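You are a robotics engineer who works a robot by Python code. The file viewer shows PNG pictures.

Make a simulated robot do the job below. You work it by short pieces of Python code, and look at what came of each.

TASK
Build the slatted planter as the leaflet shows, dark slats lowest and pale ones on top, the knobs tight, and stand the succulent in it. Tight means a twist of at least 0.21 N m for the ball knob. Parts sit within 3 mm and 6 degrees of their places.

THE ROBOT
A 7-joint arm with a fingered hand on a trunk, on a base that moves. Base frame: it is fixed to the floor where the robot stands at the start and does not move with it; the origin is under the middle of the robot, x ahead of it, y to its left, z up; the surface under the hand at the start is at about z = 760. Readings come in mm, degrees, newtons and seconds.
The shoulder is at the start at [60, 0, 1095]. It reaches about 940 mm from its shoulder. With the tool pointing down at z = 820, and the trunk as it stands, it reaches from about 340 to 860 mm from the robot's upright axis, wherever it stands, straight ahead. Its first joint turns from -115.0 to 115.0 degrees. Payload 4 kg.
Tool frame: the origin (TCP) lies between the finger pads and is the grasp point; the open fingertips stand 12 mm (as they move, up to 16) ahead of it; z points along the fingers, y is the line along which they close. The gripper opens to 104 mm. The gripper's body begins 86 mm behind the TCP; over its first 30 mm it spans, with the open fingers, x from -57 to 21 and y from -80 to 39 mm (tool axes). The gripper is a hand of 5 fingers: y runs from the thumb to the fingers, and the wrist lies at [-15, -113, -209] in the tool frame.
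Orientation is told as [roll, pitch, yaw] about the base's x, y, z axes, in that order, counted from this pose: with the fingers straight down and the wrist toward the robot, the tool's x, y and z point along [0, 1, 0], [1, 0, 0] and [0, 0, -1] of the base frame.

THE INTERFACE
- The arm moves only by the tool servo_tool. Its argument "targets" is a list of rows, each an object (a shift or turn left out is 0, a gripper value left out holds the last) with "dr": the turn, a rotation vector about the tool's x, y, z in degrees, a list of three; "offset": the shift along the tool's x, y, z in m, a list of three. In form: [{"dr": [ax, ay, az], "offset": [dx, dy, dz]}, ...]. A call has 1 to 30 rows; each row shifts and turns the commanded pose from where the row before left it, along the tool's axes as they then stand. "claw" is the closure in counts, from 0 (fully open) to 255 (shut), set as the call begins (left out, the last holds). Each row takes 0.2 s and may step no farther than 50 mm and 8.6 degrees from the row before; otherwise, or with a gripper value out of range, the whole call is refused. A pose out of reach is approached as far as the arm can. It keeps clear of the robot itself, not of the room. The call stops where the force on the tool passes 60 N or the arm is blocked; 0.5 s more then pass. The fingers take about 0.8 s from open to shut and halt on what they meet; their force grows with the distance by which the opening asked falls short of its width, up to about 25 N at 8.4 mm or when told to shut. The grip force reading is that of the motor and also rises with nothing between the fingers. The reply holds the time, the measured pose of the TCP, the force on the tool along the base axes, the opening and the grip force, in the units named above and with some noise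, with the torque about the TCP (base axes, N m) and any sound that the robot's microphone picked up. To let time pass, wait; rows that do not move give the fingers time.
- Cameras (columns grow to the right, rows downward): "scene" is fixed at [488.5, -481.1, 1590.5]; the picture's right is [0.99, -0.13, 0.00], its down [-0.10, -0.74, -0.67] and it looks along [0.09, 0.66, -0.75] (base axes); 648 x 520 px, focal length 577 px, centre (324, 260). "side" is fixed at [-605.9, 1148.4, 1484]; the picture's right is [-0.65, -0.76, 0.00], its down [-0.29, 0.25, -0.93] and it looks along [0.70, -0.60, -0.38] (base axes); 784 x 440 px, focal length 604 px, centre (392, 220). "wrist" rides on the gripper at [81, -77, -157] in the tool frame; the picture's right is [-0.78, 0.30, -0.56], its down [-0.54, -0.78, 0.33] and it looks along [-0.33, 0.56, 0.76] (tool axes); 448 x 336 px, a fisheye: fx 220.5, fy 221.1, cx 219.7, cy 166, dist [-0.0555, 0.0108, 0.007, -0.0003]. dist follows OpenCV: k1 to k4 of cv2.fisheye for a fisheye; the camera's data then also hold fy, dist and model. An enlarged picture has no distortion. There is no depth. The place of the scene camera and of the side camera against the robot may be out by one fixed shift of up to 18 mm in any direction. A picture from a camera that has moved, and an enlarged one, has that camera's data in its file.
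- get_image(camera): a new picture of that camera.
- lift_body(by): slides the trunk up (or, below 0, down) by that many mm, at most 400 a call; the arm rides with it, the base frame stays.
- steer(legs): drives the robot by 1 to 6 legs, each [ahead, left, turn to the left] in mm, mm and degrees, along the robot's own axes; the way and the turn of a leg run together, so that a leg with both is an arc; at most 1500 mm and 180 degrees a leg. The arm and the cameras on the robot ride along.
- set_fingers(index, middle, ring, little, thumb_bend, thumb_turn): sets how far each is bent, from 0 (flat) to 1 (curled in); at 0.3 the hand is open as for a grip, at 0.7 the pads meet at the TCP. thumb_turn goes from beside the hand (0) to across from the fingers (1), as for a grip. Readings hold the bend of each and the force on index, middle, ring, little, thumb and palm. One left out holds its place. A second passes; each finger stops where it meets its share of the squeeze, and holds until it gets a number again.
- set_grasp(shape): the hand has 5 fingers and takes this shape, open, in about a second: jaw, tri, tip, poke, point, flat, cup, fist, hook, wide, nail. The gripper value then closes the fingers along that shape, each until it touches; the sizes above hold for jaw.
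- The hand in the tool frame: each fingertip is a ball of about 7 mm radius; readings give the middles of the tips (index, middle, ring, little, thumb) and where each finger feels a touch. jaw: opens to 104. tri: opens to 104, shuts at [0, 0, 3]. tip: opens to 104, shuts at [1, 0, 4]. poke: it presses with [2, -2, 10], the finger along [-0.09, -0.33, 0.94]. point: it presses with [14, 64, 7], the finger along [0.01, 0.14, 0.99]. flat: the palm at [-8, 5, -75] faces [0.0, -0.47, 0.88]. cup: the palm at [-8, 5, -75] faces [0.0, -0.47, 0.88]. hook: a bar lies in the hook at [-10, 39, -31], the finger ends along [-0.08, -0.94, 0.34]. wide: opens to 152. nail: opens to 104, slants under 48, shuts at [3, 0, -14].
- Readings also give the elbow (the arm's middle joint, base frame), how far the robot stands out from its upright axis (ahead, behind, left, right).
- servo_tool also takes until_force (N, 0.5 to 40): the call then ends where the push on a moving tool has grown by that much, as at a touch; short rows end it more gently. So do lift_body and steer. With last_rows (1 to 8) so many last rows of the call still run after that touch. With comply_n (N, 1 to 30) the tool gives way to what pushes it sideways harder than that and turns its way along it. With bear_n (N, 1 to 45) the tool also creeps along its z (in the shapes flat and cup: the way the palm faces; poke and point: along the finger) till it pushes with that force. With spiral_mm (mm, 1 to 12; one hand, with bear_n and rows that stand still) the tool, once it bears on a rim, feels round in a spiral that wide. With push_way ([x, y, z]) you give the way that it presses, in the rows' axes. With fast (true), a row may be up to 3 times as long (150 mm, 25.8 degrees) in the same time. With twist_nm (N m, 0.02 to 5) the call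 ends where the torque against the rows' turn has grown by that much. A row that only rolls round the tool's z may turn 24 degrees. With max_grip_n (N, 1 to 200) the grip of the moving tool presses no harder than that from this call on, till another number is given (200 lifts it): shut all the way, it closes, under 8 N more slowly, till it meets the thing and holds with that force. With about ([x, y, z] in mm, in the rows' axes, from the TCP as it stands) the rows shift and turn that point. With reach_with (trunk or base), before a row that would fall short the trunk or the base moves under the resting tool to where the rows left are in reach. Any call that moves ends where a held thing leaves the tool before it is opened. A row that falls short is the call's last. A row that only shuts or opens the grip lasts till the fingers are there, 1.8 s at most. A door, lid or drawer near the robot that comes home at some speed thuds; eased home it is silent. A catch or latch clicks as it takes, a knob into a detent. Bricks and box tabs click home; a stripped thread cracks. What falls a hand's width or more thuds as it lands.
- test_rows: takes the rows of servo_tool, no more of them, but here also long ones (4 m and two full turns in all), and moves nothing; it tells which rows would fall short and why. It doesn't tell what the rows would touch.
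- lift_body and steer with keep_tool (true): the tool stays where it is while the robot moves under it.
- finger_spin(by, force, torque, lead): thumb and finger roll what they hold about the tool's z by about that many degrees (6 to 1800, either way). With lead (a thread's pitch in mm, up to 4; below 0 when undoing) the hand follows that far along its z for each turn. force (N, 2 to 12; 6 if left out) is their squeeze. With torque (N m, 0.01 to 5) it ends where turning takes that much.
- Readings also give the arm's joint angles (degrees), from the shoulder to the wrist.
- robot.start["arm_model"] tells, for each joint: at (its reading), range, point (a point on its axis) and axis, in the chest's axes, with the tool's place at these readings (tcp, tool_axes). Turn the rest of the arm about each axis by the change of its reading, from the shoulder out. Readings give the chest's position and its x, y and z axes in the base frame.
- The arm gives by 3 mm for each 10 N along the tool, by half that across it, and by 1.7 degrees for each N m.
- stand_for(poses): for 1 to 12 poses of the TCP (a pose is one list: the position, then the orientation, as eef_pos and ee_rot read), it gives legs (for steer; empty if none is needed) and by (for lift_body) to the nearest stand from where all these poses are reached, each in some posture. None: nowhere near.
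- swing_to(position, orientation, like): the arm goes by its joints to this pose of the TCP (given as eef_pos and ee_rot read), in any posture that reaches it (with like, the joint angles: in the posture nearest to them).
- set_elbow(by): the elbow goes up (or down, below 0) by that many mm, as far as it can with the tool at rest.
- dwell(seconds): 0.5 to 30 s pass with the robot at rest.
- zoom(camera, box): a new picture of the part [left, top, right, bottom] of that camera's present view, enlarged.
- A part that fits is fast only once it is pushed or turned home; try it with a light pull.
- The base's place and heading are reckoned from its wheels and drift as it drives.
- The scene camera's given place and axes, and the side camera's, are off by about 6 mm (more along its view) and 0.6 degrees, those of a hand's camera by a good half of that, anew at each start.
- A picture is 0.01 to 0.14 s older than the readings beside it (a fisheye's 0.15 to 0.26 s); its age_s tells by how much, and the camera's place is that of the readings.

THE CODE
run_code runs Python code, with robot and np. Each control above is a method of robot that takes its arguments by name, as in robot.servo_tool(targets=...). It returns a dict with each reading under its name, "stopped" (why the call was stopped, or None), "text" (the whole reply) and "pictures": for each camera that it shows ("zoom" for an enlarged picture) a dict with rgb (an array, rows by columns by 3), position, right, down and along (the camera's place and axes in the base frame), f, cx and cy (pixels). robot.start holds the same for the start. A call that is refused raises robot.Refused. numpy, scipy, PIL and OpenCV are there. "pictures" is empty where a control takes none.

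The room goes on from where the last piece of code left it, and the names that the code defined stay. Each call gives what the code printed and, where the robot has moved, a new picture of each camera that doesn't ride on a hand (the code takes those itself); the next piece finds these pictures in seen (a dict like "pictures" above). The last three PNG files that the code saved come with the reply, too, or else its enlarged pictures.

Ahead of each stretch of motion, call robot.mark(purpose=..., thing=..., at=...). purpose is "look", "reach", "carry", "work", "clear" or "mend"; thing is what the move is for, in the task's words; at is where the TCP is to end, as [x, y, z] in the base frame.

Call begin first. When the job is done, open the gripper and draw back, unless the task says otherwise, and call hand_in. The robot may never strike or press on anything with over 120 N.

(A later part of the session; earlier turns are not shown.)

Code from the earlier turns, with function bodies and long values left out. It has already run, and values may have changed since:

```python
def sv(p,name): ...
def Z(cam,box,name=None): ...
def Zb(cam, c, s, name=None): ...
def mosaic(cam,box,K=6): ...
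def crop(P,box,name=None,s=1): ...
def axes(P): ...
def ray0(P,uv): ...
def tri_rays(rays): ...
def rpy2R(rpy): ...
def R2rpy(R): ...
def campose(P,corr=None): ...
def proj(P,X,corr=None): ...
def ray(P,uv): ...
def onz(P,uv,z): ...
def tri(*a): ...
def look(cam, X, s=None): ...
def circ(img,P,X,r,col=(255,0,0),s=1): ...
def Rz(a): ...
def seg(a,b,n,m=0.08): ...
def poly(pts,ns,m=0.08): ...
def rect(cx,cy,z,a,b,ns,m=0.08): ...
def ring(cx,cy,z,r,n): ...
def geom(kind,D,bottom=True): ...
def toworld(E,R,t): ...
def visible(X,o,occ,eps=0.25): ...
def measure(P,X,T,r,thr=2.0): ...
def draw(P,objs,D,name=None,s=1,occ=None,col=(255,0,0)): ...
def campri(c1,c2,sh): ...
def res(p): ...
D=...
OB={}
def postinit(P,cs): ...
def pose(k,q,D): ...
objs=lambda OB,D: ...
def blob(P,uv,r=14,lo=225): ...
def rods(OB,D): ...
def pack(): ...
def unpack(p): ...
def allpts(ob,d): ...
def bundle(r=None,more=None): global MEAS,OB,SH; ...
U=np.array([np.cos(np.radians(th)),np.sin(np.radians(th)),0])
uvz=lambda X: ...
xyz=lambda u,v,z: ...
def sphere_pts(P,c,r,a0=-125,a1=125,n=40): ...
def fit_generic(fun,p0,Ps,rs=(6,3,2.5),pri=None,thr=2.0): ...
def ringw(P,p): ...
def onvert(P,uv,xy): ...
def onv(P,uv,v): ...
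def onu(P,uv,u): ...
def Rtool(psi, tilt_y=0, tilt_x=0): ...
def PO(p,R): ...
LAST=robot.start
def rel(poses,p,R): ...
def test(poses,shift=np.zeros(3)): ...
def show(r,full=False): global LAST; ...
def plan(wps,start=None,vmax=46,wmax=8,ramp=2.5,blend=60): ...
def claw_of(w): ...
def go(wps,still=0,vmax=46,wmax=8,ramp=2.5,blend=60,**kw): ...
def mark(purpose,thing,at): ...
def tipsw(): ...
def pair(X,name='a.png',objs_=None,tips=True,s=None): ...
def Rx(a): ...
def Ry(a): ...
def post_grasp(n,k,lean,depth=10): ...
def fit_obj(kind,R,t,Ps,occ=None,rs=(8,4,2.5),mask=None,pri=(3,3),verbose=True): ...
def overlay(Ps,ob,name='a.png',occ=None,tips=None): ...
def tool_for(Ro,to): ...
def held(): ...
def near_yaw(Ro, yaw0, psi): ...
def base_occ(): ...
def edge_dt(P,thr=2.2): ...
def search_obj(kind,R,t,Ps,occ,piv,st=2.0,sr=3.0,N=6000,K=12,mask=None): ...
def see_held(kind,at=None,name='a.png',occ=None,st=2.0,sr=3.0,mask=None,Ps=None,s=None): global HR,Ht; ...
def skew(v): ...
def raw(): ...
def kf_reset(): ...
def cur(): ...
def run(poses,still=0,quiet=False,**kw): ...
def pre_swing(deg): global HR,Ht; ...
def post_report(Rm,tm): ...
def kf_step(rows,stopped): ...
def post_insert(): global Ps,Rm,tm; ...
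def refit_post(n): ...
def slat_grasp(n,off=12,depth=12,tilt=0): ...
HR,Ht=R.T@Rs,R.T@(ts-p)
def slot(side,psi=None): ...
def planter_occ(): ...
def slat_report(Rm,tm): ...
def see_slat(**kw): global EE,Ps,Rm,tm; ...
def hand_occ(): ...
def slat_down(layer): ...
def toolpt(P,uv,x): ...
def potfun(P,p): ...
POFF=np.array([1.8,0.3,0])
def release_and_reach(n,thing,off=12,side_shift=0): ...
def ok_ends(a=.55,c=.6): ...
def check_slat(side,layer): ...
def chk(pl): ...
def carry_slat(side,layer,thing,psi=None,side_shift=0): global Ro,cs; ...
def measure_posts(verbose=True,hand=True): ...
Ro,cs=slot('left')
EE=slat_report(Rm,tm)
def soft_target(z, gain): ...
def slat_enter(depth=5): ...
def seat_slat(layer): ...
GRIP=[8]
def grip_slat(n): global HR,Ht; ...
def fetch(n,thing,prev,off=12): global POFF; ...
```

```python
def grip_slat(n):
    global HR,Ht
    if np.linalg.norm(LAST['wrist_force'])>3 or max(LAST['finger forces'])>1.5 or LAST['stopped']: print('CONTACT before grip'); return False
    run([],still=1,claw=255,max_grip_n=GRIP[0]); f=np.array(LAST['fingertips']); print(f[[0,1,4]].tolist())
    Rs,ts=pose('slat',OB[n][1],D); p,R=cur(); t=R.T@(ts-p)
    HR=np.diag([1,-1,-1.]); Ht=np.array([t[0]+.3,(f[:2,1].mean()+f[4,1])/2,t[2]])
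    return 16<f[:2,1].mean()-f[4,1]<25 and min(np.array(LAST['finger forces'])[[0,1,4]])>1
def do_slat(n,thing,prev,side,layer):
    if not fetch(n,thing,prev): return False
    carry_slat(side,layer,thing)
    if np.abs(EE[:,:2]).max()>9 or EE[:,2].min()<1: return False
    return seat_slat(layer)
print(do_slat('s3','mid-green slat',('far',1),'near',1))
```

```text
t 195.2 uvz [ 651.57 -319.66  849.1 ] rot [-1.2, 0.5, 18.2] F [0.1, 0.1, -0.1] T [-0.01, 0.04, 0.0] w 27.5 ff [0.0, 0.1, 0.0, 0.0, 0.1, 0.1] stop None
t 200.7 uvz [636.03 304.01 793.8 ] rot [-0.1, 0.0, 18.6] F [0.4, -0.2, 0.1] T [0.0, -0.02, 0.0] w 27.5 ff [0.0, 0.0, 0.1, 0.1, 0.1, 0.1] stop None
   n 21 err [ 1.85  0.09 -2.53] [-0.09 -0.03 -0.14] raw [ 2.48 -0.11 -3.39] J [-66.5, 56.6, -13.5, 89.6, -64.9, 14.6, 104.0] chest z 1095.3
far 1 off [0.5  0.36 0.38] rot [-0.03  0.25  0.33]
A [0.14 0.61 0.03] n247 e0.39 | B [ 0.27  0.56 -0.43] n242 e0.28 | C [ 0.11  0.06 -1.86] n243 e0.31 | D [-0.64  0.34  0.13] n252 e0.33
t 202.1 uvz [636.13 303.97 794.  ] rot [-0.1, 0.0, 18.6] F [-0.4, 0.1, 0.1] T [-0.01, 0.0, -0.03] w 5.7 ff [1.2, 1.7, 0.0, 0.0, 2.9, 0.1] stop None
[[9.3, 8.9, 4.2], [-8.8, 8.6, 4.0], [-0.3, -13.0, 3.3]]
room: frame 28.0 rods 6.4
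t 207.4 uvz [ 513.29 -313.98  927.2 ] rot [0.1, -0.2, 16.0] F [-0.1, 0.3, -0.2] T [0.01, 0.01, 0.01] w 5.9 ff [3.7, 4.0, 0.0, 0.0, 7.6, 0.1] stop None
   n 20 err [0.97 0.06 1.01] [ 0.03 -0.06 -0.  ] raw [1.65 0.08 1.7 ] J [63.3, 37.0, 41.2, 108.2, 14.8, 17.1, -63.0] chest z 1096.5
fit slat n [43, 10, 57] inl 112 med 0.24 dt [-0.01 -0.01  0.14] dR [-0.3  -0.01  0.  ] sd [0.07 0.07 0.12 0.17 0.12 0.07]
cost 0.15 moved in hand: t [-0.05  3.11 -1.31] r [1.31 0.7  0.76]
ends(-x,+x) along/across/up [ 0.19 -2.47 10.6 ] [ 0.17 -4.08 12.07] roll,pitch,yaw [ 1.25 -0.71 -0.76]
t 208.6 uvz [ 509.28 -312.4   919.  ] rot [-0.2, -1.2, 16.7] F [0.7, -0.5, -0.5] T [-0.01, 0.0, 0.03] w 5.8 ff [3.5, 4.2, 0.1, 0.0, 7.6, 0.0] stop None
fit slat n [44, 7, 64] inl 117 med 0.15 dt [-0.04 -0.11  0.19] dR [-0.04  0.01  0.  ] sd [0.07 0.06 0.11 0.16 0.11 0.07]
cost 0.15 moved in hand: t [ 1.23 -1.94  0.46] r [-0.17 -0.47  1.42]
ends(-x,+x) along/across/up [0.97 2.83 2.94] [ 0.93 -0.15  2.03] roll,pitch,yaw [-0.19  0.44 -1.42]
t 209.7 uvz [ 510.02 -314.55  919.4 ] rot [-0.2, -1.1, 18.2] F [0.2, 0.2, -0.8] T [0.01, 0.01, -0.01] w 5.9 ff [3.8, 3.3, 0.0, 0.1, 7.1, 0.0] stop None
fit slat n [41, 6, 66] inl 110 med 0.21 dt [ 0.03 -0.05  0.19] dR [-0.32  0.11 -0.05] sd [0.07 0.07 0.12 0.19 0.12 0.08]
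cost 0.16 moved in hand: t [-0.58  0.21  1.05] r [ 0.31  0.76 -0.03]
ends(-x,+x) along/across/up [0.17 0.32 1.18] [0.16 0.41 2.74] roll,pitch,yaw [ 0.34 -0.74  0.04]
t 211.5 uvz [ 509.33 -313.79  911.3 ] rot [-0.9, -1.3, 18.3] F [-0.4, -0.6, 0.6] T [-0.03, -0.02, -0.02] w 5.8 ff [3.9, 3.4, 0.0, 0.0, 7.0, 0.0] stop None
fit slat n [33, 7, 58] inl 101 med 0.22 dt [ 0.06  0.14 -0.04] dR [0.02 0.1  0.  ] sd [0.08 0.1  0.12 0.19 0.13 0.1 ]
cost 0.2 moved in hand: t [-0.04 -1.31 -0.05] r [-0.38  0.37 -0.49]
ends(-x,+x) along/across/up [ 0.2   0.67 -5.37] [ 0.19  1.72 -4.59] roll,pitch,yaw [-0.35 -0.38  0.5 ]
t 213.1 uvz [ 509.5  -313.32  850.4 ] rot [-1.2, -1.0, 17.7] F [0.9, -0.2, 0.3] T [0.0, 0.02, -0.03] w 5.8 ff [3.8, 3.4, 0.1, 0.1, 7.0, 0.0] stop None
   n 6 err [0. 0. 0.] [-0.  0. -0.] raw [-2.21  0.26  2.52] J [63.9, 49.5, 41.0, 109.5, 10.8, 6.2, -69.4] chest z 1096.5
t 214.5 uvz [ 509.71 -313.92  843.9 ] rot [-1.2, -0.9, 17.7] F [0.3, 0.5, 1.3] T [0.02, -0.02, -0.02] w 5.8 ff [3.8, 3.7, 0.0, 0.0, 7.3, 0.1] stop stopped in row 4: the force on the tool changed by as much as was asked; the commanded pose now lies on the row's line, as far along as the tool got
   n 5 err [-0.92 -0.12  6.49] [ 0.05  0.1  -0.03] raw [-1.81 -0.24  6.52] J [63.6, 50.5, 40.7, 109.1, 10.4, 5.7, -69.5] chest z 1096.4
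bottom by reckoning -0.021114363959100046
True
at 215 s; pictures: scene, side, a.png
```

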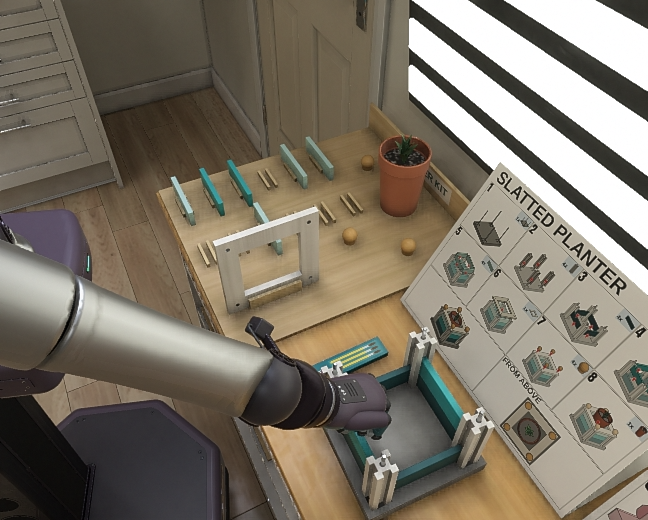

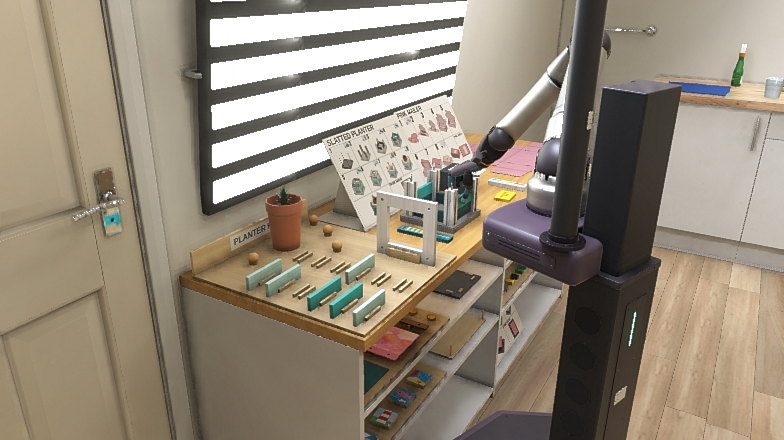

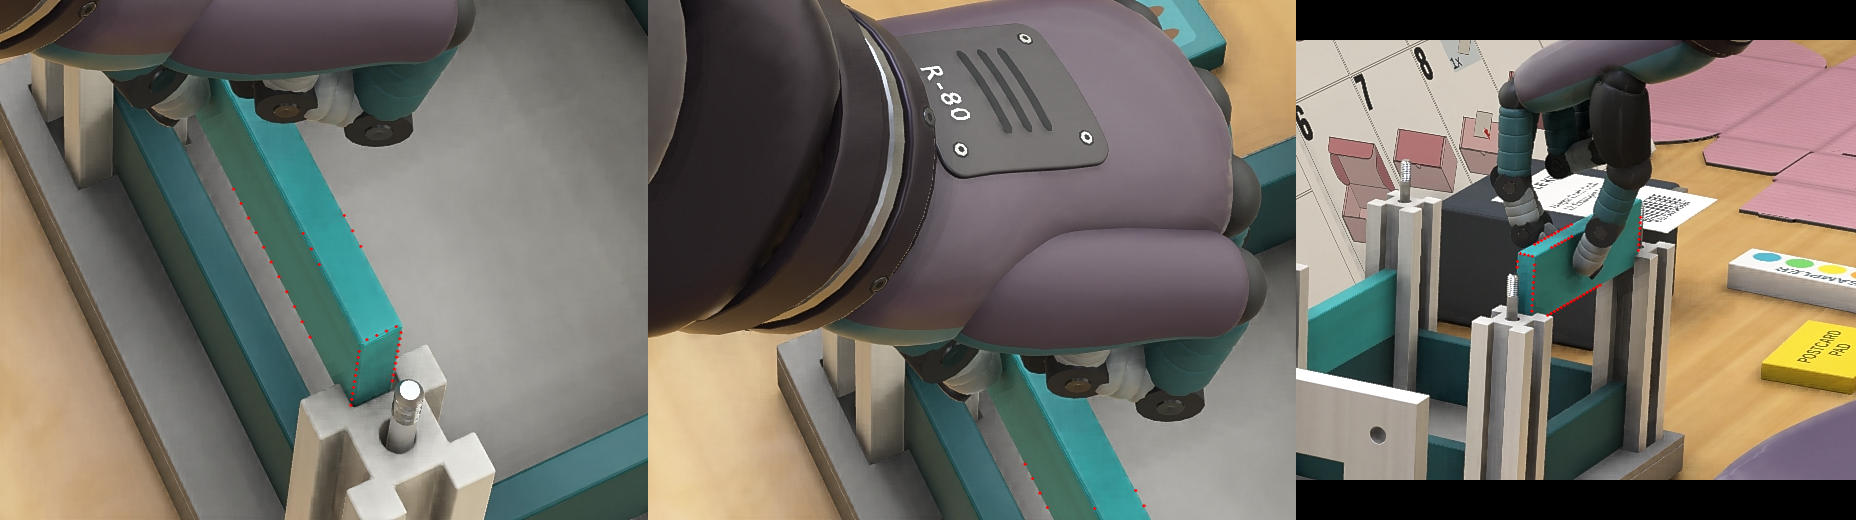

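```python
def grip_slat(n):
    global HR,Ht
    if np.linalg.norm(LAST['wrist_force'])>3 or max(LAST['finger forces'])>1.5 or LAST['stopped']: print('CONTACT before grip'); return False
    run([],still=2,claw=255,max_grip_n=GRIP[0])
    if LAST['finger forces'][4]<4.5: show(robot.dwell(seconds=.5))
    f=np.array(LAST['fingertips']); print(f[[0,1,4]].tolist())
    Rs,ts=pose('slat',OB[n][1],D); p,R=cur(); t=R.T@(ts-p)
    HR=np.diag([1,-1,-1.]); Ht=np.array([t[0]+.3,-1,t[2]])
    return 16<f[:2,1].mean()-f[4,1]<25 and min(np.array(LAST['finger forces'])[[0,1,4]])>1
print(do_slat('s2','mid-green slat',('near',1),'left',1))
```

```text
t 216.1 uvz [ 509.68 -314.01  843.9 ] rot [-1.2, -0.9, 17.7] F [0.1, -1.0, -0.1] T [0.01, 0.03, -0.02] w 26.0 ff [0.0, 0.1, 0.0, 0.0, 0.1, 0.0] stop None
t 221.7 uvz [572.98 304.4  796.2 ] rot [-0.3, -0.3, 18.9] F [-0.3, -0.1, 0.7] T [0.01, 0.0, 0.0] w 26.0 ff [0.0, 0.0, 0.0, 0.1, 0.1, 0.1] stop None
   n 21 err [ 1.12 -0.03 -0.93] [-0.08 -0.16 -0.01] raw [ 1.73 -0.09 -0.99] J [-82.4, 55.5, -26.6, 100.1, -65.1, 7.7, 115.7] chest z 1096.4
near 1 off [-0.42  0.15  0.6 ] rot [-0.01  0.02  0.57]
A [-0.19  0.38 -0.54] n246 e0.30 | B [ 0.26  0.56 -0.36] n205 e0.26 | C [ 0.1   0.06 -1.84] n243 e0.27 | D [-0.63  0.34  0.21] n251 e0.33
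t 223.5 uvz [572.88 304.43 796.2 ] rot [-0.2, -0.2, 19.0] F [0.3, -0.5, -0.3] T [0.02, -0.03, 0.03] w 6.8 ff [4.2, 4.0, 0.1, 0.0, 8.2, 0.1] stop None
[[9.3, 11.0, 4.1], [-9.5, 11.7, 4.3], [-0.8, -9.9, 3.8]]
room: frame 28.0 rods 6.7
t 228.0 uvz [ 594.01 -258.27  925.6 ] rot [0.0, 0.3, -73.2] F [-0.1, 0.0, -1.1] T [0.0, 0.0, 0.02] w 6.8 ff [4.0, 3.8, 0.0, 0.0, 7.8, 0.1] stop None
   n 20 err [ 0.39  0.73 -1.14] [0.14 0.05 0.09] raw [ 0.42  1.17 -1.5 ] J [-24.4, 41.0, -30.4, 95.8, -25.2, 40.0, 93.7] chest z 1095.9
fit slat n [40, 12, 96] inl 139 med 0.19 dt [-0.02  0.16 -0.07] dR [-0.15 -0.03  0.15] sd [0.08 0.11 0.07 0.16 0.12 0.14]
cost 0.18 moved in hand: t [-1.04  0.22 -0.78] r [ 2.59  0.74 -0.23]
ends(-x,+x) along/across/up [-0.    1.7   7.91] [-0.01  2.33  9.47] roll,pitch,yaw [ 2.74 -0.74  0.32]
t 229.4 uvz [ 593.78 -259.25  920.9 ] rot [-0.8, -2.5, -73.6] F [0.7, 0.4, -0.3] T [-0.02, 0.0, -0.02] w 6.7 ff [4.2, 3.5, 0.0, 0.0, 7.8, 0.0] stop None
fit slat n [42, 14, 90] inl 123 med 0.31 dt [-0.43  0.37  0.09] dR [-0.2  -0.2   0.65] sd [0.1  0.12 0.07 0.24 0.13 0.18]
cost 0.21 moved in hand: t [-2.2   0.07 -1.8 ] r [-1.14 -0.18 -1.58]
ends(-x,+x) along/across/up [-2.3  -2.03  5.12] [-2.35  1.28  4.55] roll,pitch,yaw [-1.12  0.26  1.58]
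t 230.3 uvz [ 594.35 -259.76  918.7 ] rot [-0.5, -1.8, -75.1] F [-0.9, -0.1, 0.4] T [-0.02, 0.0, -0.01] w 4.2 ff [4.2, 3.7, 0.0, 0.0, 7.8, 0.0] stop None
fit slat n [42, 14, 96] inl 152 med 0.21 dt [ 0.04 -0.23 -0.1 ] dR [ 0.45  0.17 -0.16] sd [0.07 0.09 0.06 0.13 0.11 0.13]
cost 0.17 moved in hand: t [-0.26 -0.48  1.91] r [0.14 1.04 0.7 ]
ends(-x,+x) along/across/up [-0.29  1.09 -0.02] [-0.32 -0.33  2.2 ] roll,pitch,yaw [ 0.1  -1.06 -0.68]
t 231.7 uvz [ 595.71 -259.49  912.3 ] rot [-1.7, -1.8, -74.5] F [0.1, 0.6, 0.8] T [-0.02, -0.01, 0.02] w 4.2 ff [4.0, 3.8, 0.1, 0.0, 7.9, 0.0] stop None
fit slat n [43, 15, 90] inl 144 med 0.25 dt [-0.15  0.03  0.06] dR [ 0.2  -0.13  0.23] sd [0.07 0.1  0.07 0.14 0.12 0.14]
cost 0.16 moved in hand: t [ 0.11 -0.4  -0.06] r [-0.15 -0.08  0.21]
ends(-x,+x) along/across/up [-0.02  0.64 -4.87] [-0.02  0.19 -5.03] roll,pitch,yaw [-0.16  0.07 -0.21]
t 233.2 uvz [ 594.89 -258.78  848.2 ] rot [-1.6, -1.4, -74.5] F [0.0, 0.5, -0.9] T [0.02, 0.02, -0.02] w 4.1 ff [3.9, 3.8, 0.0, 0.0, 7.8, 0.0] stop None
   n 6 err [0. 0. 0.] [-0. -0. -0.] raw [-1.84  1.12 -0.27] J [-24.9, 52.2, -30.3, 94.2, -25.9, 35.1, 101.3] chest z 1095.5
t 234.6 uvz [ 595.18 -259.2   844.8 ] rot [-1.6, -1.4, -74.5] F [0.5, -0.1, 0.2] T [0.0, 0.0, 0.01] w 4.6 ff [3.7, 4.4, 0.1, 0.1, 8.2, 0.0] stop stopped in row 5: the force on the tool changed by as much as was asked; the commanded pose now lies on the row's line, as far along as the tool got
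   n 5 err [-0.76  0.4   6.8 ] [-0.    0.06 -0.11] raw [-1.44  0.82  6.83] J [-24.9, 52.7, -30.3, 94.2, -25.8, 34.7, 101.4] chest z 1095.4
bottom by reckoning 0.3121262205045241
True
at 235 s; pictures: scene, side, a.png
```

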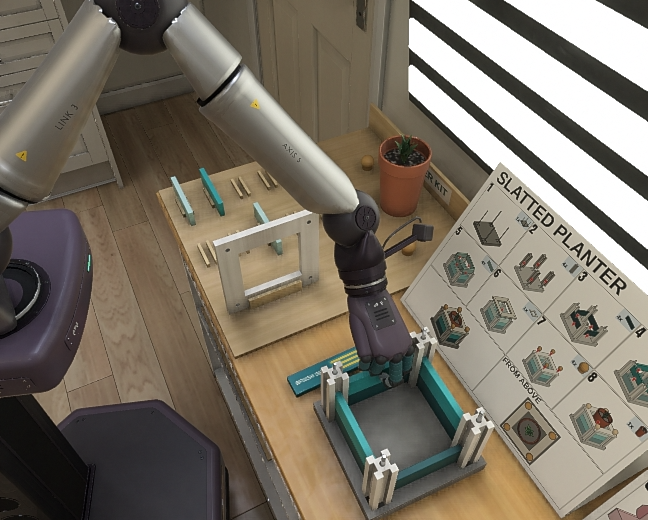

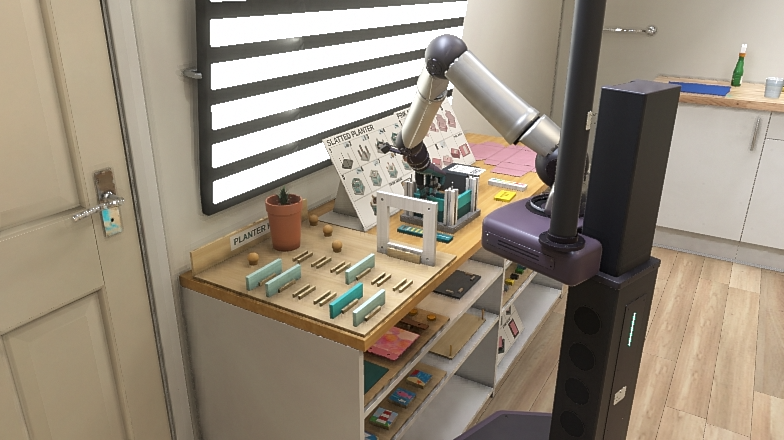

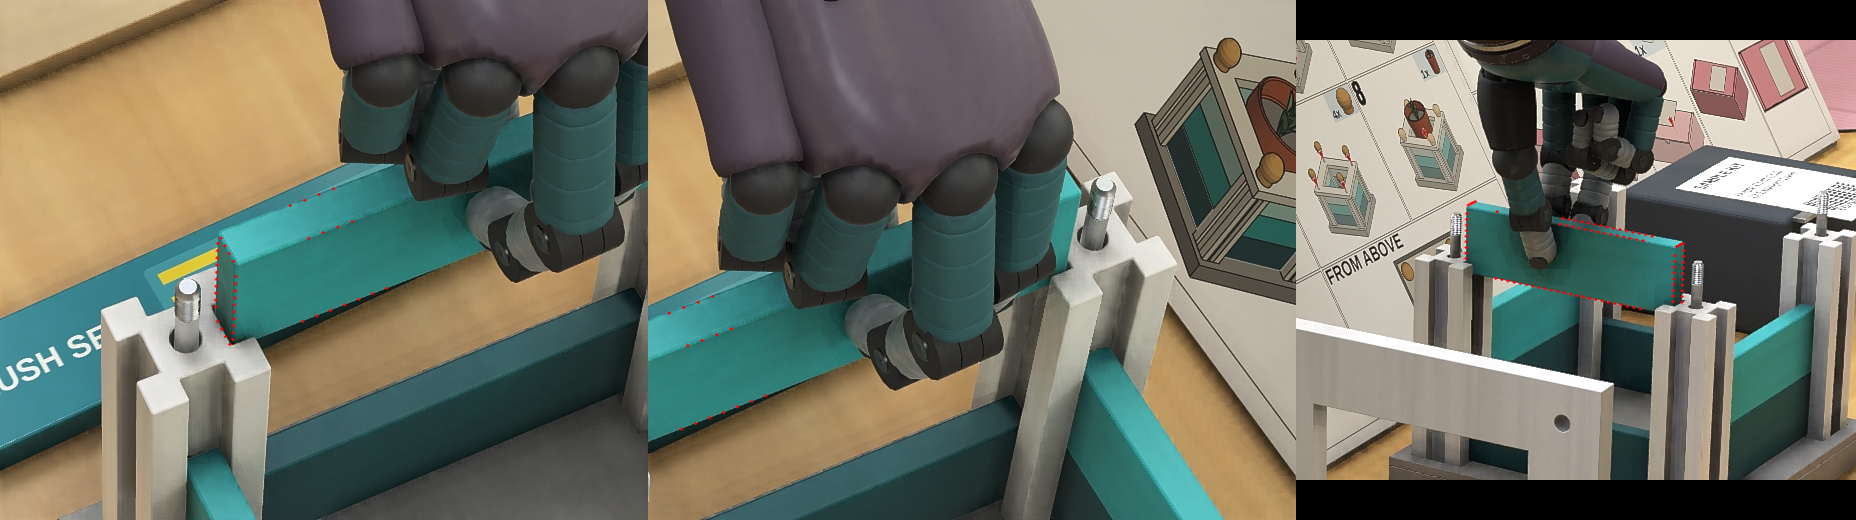

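```python
print(do_slat('s1','mid-green slat',('left',1),'right',1))
```

```text
t 236.0 uvz [ 594.83 -259.29  844.4 ] rot [-1.6, -1.4, -74.5] F [0.2, 0.9, 0.0] T [-0.03, 0.04, -0.02] w 29.0 ff [0.0, 0.0, 0.0, 0.1, 0.0, 0.0] stop None
t 241.4 uvz [507.44 306.17 798.  ] rot [-0.1, -0.1, 19.1] F [-0.3, 0.0, 0.6] T [0.01, -0.01, 0.03] w 28.4 ff [0.0, 0.0, 0.1, 0.0, 0.0, 0.0] stop None
   n 24 err [-1.36  0.14  0.54] [-0.02 -0.06  0.13] raw [-1.81  0.44  0.81] J [-93.5, 53.3, -30.7, 109.2, -80.3, 7.2, 138.1] chest z 1096.5
left 1 off [ 0.77 -0.17  0.38] rot [ 0.12  0.02 -0.09]
A [-0.16  0.4  -0.56] n246 e0.34 | B [ 0.27  0.54 -0.35] n127 e0.21 | C [ 0.11  0.05 -1.78] n129 e0.31 | D [-0.62  0.33  0.14] n251 e0.36
t 243.2 uvz [508.07 306.48 798.1 ] rot [-0.1, -0.2, 19.1] F [2.0, 0.3, 0.5] T [0.09, -0.02, 0.03] w 4.8 ff [4.6, 4.0, 0.0, 0.1, 6.4, 0.0] stop None
[[8.2, 10.9, 4.3], [-9.0, 10.4, 3.9], [-0.2, -10.8, 2.8]]
room: frame 26.0 rods 6.7
t 248.2 uvz [ 585.47 -398.43  926.1 ] rot [-0.1, -0.1, -73.6] F [-0.2, -0.7, 0.5] T [0.01, -0.02, -0.01] w 5.3 ff [3.4, 3.7, 0.1, 0.0, 7.0, 0.0] stop None
   n 22 err [-1.99 -0.43 -1.82] [-0.03  0.04 -0.05] raw [-2.65 -0.46 -2.46] J [-7.1, 47.2, -30.5, 84.4, -18.0, 35.5, 75.6] chest z 1096.1
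fit slat n [40, 13, 91] inl 122 med 0.34 dt [-0.05  0.02  0.05] dR [-0.02 -0.02  0.16] sd [0.09 0.1  0.09 0.13 0.14 0.16]
cost 0.17 moved in hand: t [-1.57 -1.52  0.25] r [-1.89 -0.02 -0.89]
ends(-x,+x) along/across/up [-3.62 -0.37  7.05] [-3.64  1.37  6.86] roll,pitch,yaw [-1.91  0.08  0.84]
t 249.5 uvz [ 589.97 -402.29  923.3 ] rot [0.0, 2.0, -74.2] F [-0.3, 0.5, -0.1] T [0.0, 0.0, 0.0] w 5.3 ff [3.4, 3.7, 0.0, 0.0, 7.1, 0.1] stop None
fit slat n [39, 12, 97] inl 126 med 0.35 dt [-0.11  0.04  0.07] dR [-0.04 -0.08  0.02] sd [0.09 0.11 0.09 0.13 0.13 0.15]
cost 0.18 moved in hand: t [ 1.59  0.42 -1.  ] r [ 0.01  0.   -0.28]
ends(-x,+x) along/across/up [ 1.05 -0.69  3.97] [ 1.05 -0.11  4.  ] roll,pitch,yaw [ 0.01 -0.01  0.28]
t 250.9 uvz [ 588.55 -401.8   913.5 ] rot [-0.1, 2.0, -74.7] F [0.3, 0.7, -0.6] T [-0.01, -0.02, -0.02] w 5.3 ff [3.4, 3.7, 0.0, 0.0, 7.1, 0.0] stop None
fit slat n [33, 11, 89] inl 130 med 0.18 dt [-0.07 -0.02 -0.05] dR [0.01 0.13 0.08] sd [0.08 0.11 0.07 0.14 0.11 0.15]
cost 0.21 moved in hand: t [-0.74  0.33  1.13] r [ 0.16 -0.04  0.18]
ends(-x,+x) along/across/up [-0.46 -0.11 -6.09] [-0.46 -0.49 -6.18] roll,pitch,yaw [ 0.16  0.04 -0.18]
t 252.4 uvz [ 590.24 -399.63  853.7 ] rot [-0.1, 2.0, -74.8] F [-1.3, -0.8, 0.3] T [0.01, -0.01, -0.01] w 7.2 ff [3.8, 3.4, 0.0, 0.0, 6.5, 0.1] stop None
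   n 6 err [0. 0. 0.] [ 0. -0. -0.] raw [1.37 0.46 2.35] J [-5.3, 56.0, -29.1, 82.2, -15.3, 31.0, 78.1] chest z 1096.1
t 253.9 uvz [ 589.4  -401.46  846.8 ] rot [0.0, 2.0, -74.7] F [0.0, 0.2, 0.4] T [0.01, 0.0, -0.01] w 6.0 ff [3.8, 3.1, 0.0, 0.0, 6.8, 0.1] stop stopped in row 5: the force on the tool changed by as much as was asked; the commanded pose now lies on the row's line, as far along as the tool got
   n 5 err [ 0.6  -0.8   5.92] [ 0.13  0.06 -0.08] raw [ 1.17 -1.54  5.95] J [-5.1, 56.8, -29.1, 82.0, -15.1, 30.3, 78.2] chest z 1096.0
bottom by reckoning -0.5698573060949457
True
at 254 s; pictures: scene, side, a.png
```

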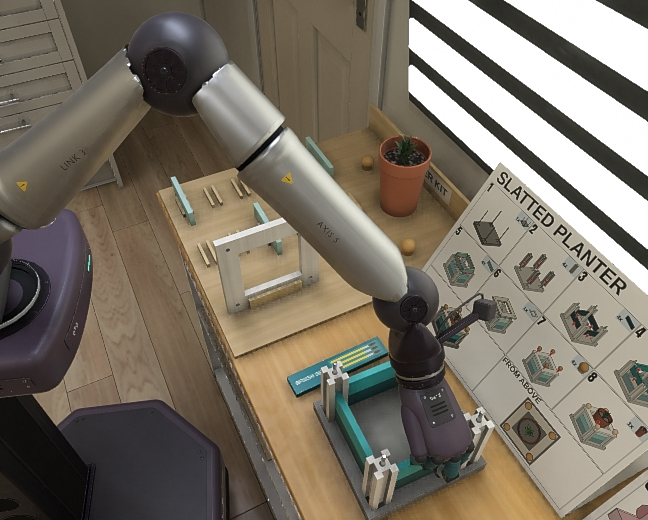

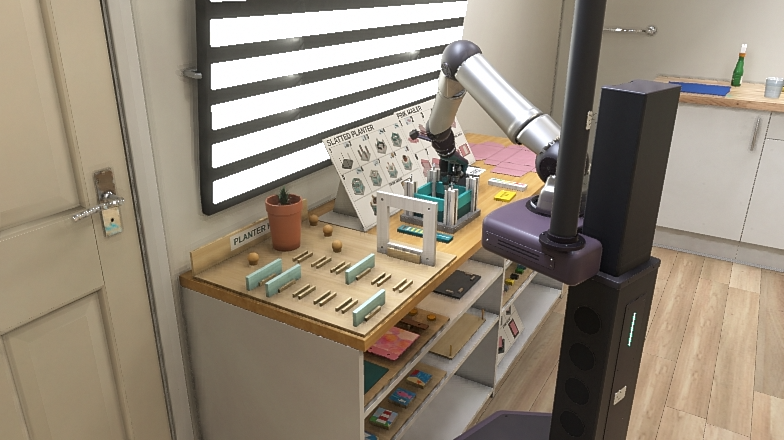

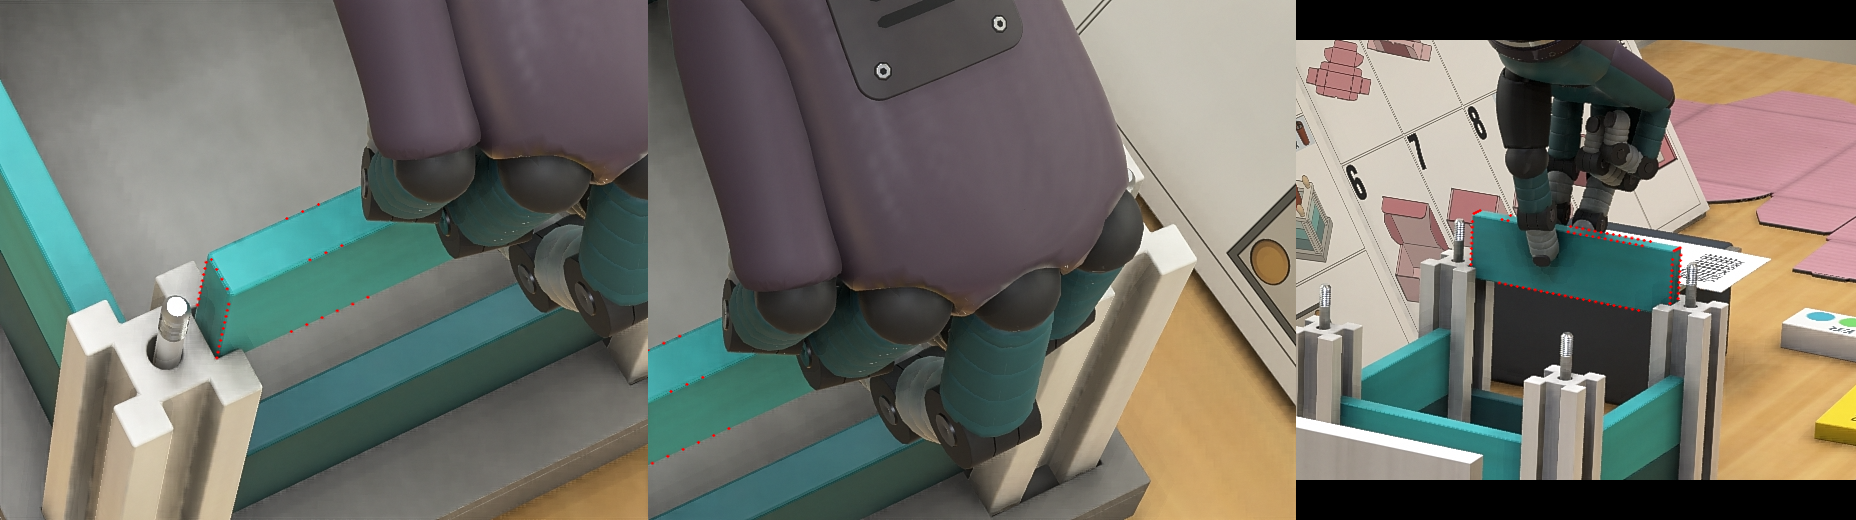

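```python
print(do_slat('s5','pale slat',('right',1),'far',2))
```

```text
t 255.3 uvz [ 589.15 -401.59  846.5 ] rot [-0.1, 2.0, -74.7] F [0.5, -0.2, -0.5] T [0.03, 0.02, 0.02] w 26.9 ff [0.0, 0.0, 0.0, 0.1, 0.0, 0.1] stop None
t 260.6 uvz [757.33 306.45 795.6 ] rot [0.0, 0.0, 18.8] F [-0.8, -0.6, 0.1] T [0.01, -0.03, 0.01] w 27.4 ff [0.1, 0.0, 0.0, 0.0, 0.0, 0.0] stop None
   n 24 err [-0.78  0.97 -1.25] [-0.02 -0.   -0.02] raw [-1.08  1.46 -1.59] J [-54.3, 67.5, -9.0, 63.1, -32.8, 21.3, 61.9] chest z 1095.6
right 1 off [0.64 0.56 0.51] rot [-0.05 -0.24 -0.04]
A [-0.17  0.38 -0.48] n246 e0.28 | B [ 0.28  0.56 -0.35] n239 e0.23 | C [ 0.29  0.13 -0.89] n240 e0.27 | D [-0.62  0.33  0.24] n251 e0.32
t 262.2 uvz [757.7 306.  795.3] rot [0.0, 0.0, 18.8] F [0.6, 0.0, 0.3] T [-0.02, -0.04, 0.01] w 6.4 ff [5.0, 3.2, 0.0, 0.0, 6.7, 0.1] stop None
[[9.1, 9.0, 4.0], [-8.4, 8.4, 4.0], [-0.2, -12.5, 2.2]]
room: frame 86.2 rods 6.7
t 266.7 uvz [ 652.72 -318.15  925.6 ] rot [-0.1, 0.1, 16.8] F [0.2, 0.2, -0.4] T [0.0, 0.01, 0.03] w 5.6 ff [4.4, 3.0, 0.0, 0.0, 7.5, 0.0] stop None
   n 20 err [ 1.65  0.27 -0.71] [-0.02  0.04  0.12] raw [ 2.06  0.35 -1.16] J [44.3, 49.0, 38.3, 85.7, -11.9, 22.5, -31.7] chest z 1096.7
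fit slat n [48, 16, 66] inl 131 med 0.27 dt [-0.08  0.02  0.06] dR [ 0.01 -0.12 -0.01] sd [0.07 0.08 0.11 0.15 0.11 0.09]
cost 0.2 moved in hand: t [ 1.47 -1.26 -0.96] r [-3.18  0.27 -0.88]
ends(-x,+x) along/across/up [ 1.45 -3.43  9.06] [ 1.43 -1.32  9.54] roll,pitch,yaw [-3.13 -0.26  1.  ]
t 268.9 uvz [ 651.7  -318.33  920.6 ] rot [-0.2, 3.2, 15.8] F [-0.6, -0.1, 0.1] T [0.0, -0.04, -0.03] w 5.6 ff [4.5, 3.0, 0.0, 0.0, 7.5, 0.1] stop None
fit slat n [51, 19, 67] inl 139 med 0.23 dt [ 0.01  0.   -0.07] dR [ 0.1  -0.11  0.04] sd [0.08 0.07 0.11 0.14 0.11 0.08]
cost 0.16 moved in hand: t [ 0.18  0.02 -1.35] r [-0.05  0.3  -0.05]
ends(-x,+x) along/across/up [ 0.59 -0.53  4.03] [ 0.59 -0.46  4.66] roll,pitch,yaw [-0.06 -0.31  0.03]
t 270.3 uvz [ 651.62 -320.74  910.  ] rot [-0.7, 3.3, 15.8] F [-0.1, 0.6, 0.5] T [-0.05, 0.0, 0.03] w 6.2 ff [4.2, 3.2, 0.0, 0.0, 7.6, 0.1] stop None
fit slat n [51, 18, 57] inl 127 med 0.29 dt [ 0.13 -0.47  0.06] dR [-0.25  0.02 -0.37] sd [0.1  0.08 0.12 0.13 0.13 0.12]
cost 0.24 moved in hand: t [ 0.82  0.42 -0.42] r [ 3.48 -4.97  2.86]
ends(-x,+x) along/across/up [-1.8   4.22  0.98] [-2.39 -0.91 -9.78] roll,pitch,yaw [ 3.54  5.07 -2.61]
NOT IN
False
at 270 s; pictures: scene, side, a.png
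```

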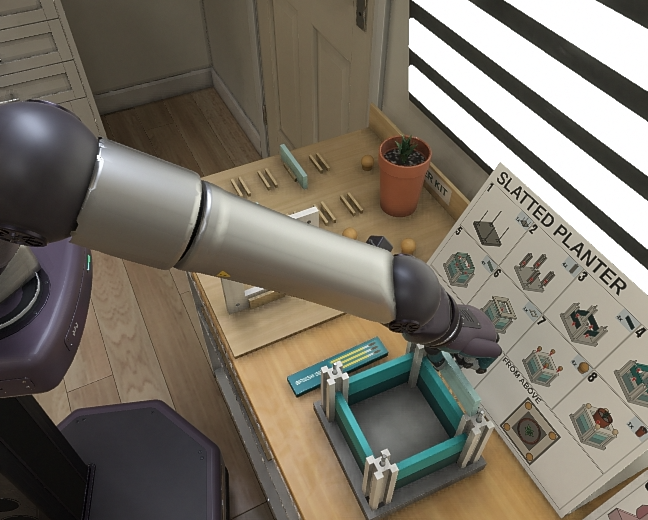

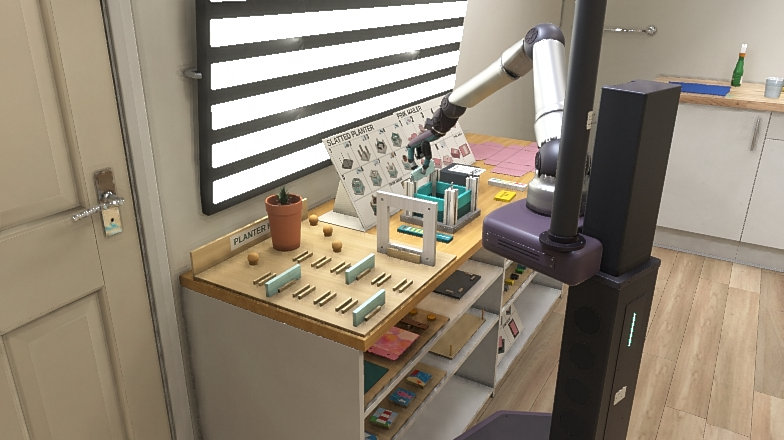

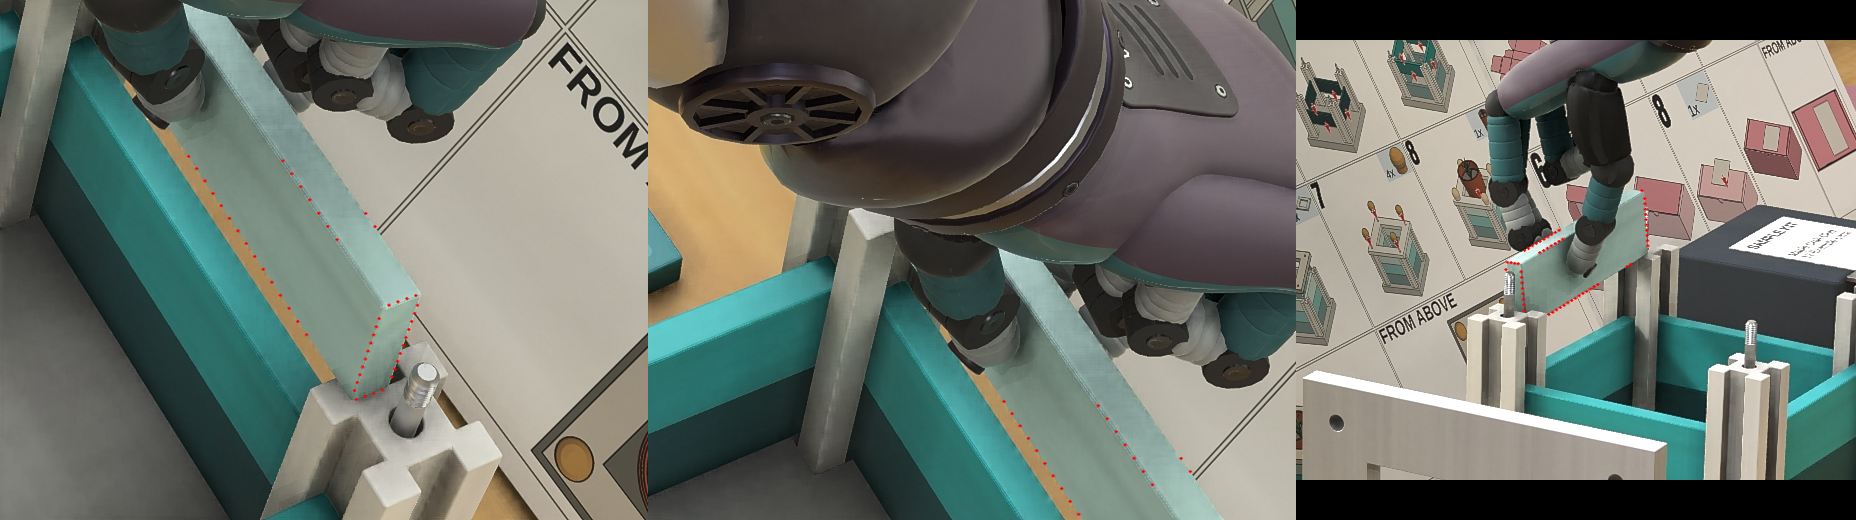

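```python
mark('mend','pale slat',cur()[0])
def pitched(zm,zp,along=0,across=0):
    a=np.degrees(np.arcsin((zm-zp)/120)); Rn=Ro@Ry(a); b=cs+Ro@[along,across,(zm+zp)/2]
    return tool_for(Rn,b+Rn[:,2]*D['sH'])
go([pitched(2.0,-3.0,0,0.2)],vmax=4,wmax=1.4,quiet=True); see_slat(st=1,sr=2)
```

```text
t 271.8 uvz [ 650.24 -319.21  915.7 ] rot [2.0, -0.5, 18.3] F [0.6, -0.6, -0.5] T [0.01, 0.05, 0.01] w 6.2 ff [4.6, 2.9, 0.0, 0.1, 7.5, 0.0] stop None
fit slat n [41, 12, 64] inl 114 med 0.27 dt [ 0.18 -0.17 -0.04] dR [-0.11  0.16 -0.29] sd [0.09 0.07 0.12 0.15 0.13 0.1 ]
cost 0.24 moved in hand: t [-1.    0.14  0.64] r [-1.23  3.13  0.28]
ends(-x,+x) along/across/up [ 1.   -0.33 -2.01] [ 0.99 -1.   -0.37] roll,pitch,yaw [-1.12 -0.78 -0.33]
at 272 s; pictures: scene, side, a.png
```

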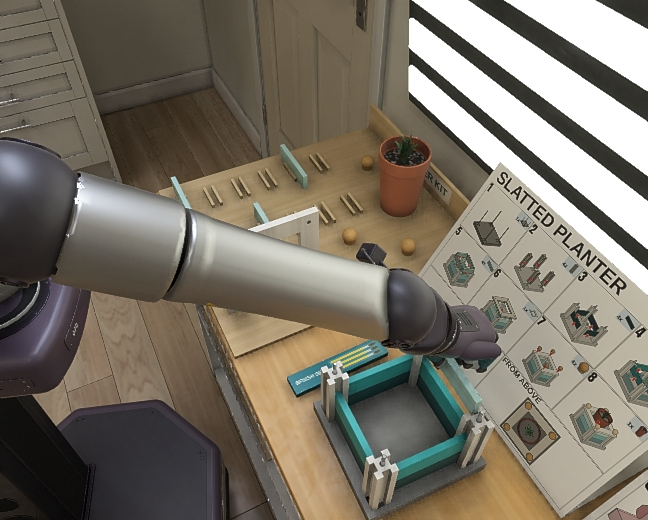

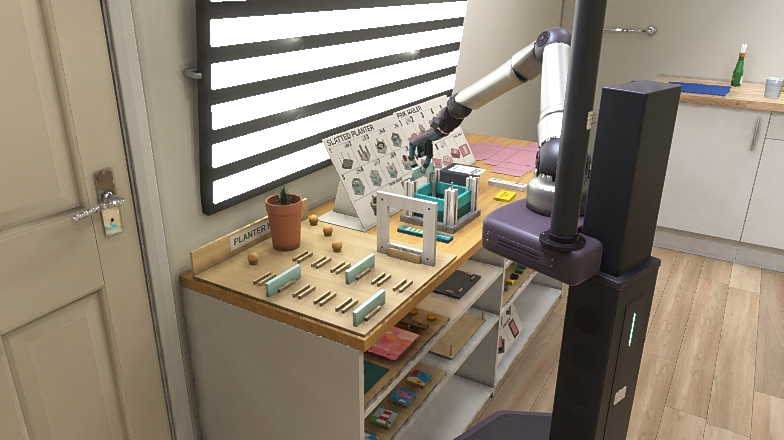

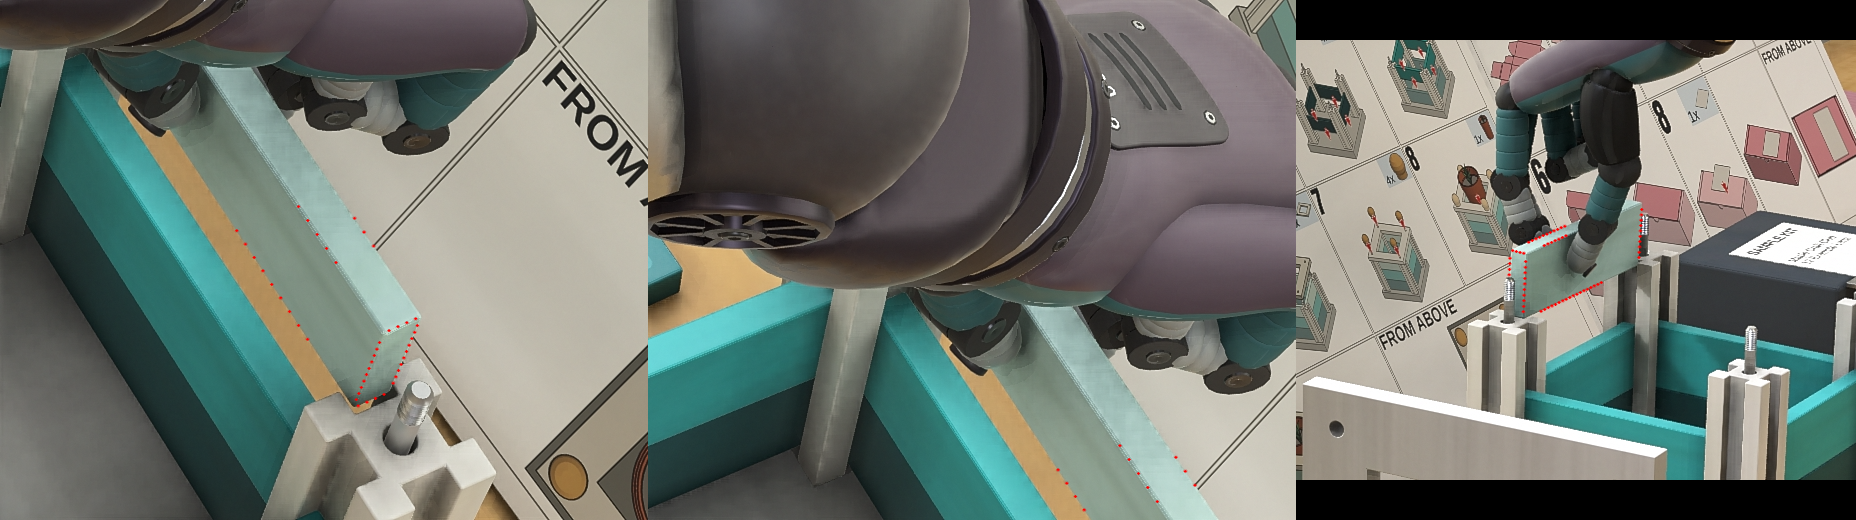

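```python
mark('carry','pale slat',tool_for(Ro,np.r_[cs[:2],891])[0])
r=run([soft_target(k,.8) for k in(-1.2,-2.2,-4,-6)],until_force=2,quiet=True); see_slat(st=1,sr=2)
if not r['stopped'] and EE[:,2].max()<-3 and abs(EE[0,2]-EE[1,2])<1.8: slat_down(2)
```

```text
t 273.0 uvz [ 650.34 -318.61  910.5 ] rot [1.4, 0.5, 18.5] F [1.5, -0.7, 1.1] T [0.03, 0.0, -0.02] w 5.3 ff [5.0, 2.8, 0.0, 0.0, 7.6, 0.0] stop None
fit slat n [46, 19, 71] inl 131 med 0.2 dt [ 0.16 -0.43 -0.16] dR [-0.02 -0.11 -0.25] sd [0.07 0.06 0.08 0.12 0.11 0.1 ]
cost 0.26 moved in hand: t [-2.02 -1.06  0.47] r [-0.74  6.02 -1.22]
ends(-x,+x) along/across/up [  2.26  -0.63 -12.63] [1.57 1.76 0.03] roll,pitch,yaw [-0.54 -6.06  1.11]
at 273 s; pictures: scene, side, a.png
```

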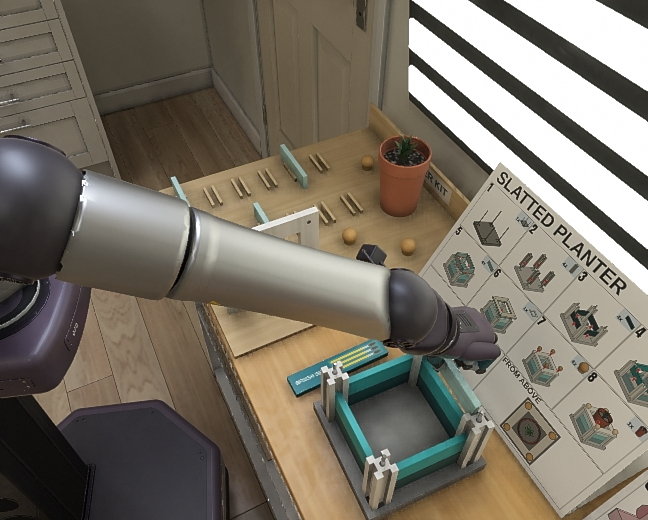

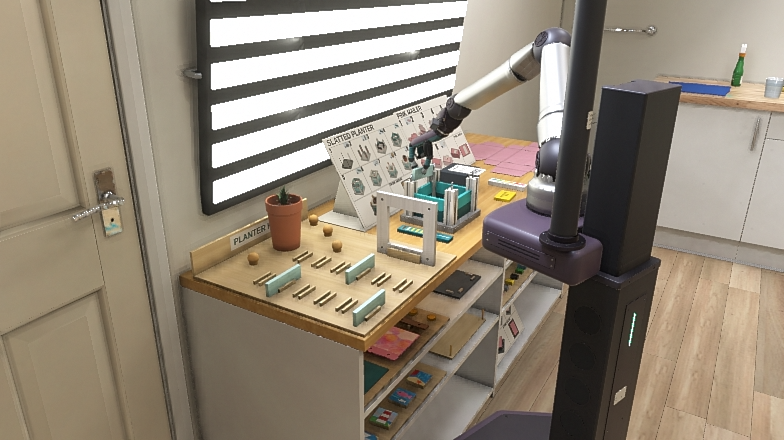

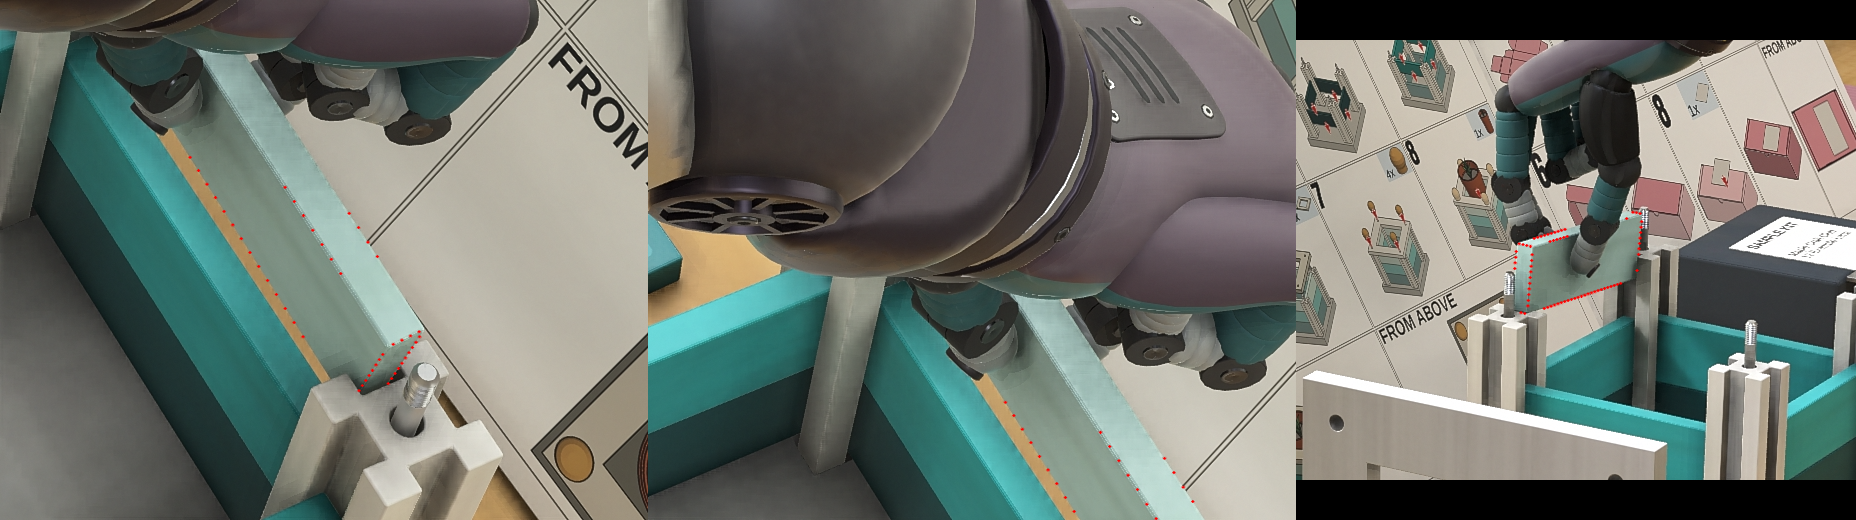

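```python
mark('mend','pale slat',cur()[0])
p,R=cur(); piv=cs+Ro@[-60,0,0]; dR=Rz(-1.0)
q=piv+dR@(p-piv)+Ro@[-0.3,0.2,0]
run([(p+[0,0,2],R),((p+q)/2+[0,0,3.5],Rz(-.5)@R),(q+[0,0,3.8],dR@R)],quiet=True)
see_slat(st=1,sr=3.5)
```

```text
t 274.0 uvz [ 651.74 -317.92  914.3 ] rot [1.2, 0.8, 17.9] F [0.2, -0.5, 0.2] T [0.03, -0.02, 0.0] w 4.8 ff [4.1, 3.5, 0.0, 0.0, 7.4, 0.0] stop None
fit slat n [49, 18, 72] inl 131 med 0.24 dt [ 0.15  0.02 -0.13] dR [-0.1   0.32 -0.07] sd [0.08 0.07 0.1  0.14 0.12 0.1 ]
cost 0.22 moved in hand: t [1.77 1.38 0.28] r [ 4.11 -3.38 -0.9 ]
ends(-x,+x) along/across/up [ 1.34 -0.04 -5.63] [ 1.2   1.81 -0.09] roll,pitch,yaw [ 3.49 -2.62  0.96]
at 274 s; pictures: scene, side, a.png
```

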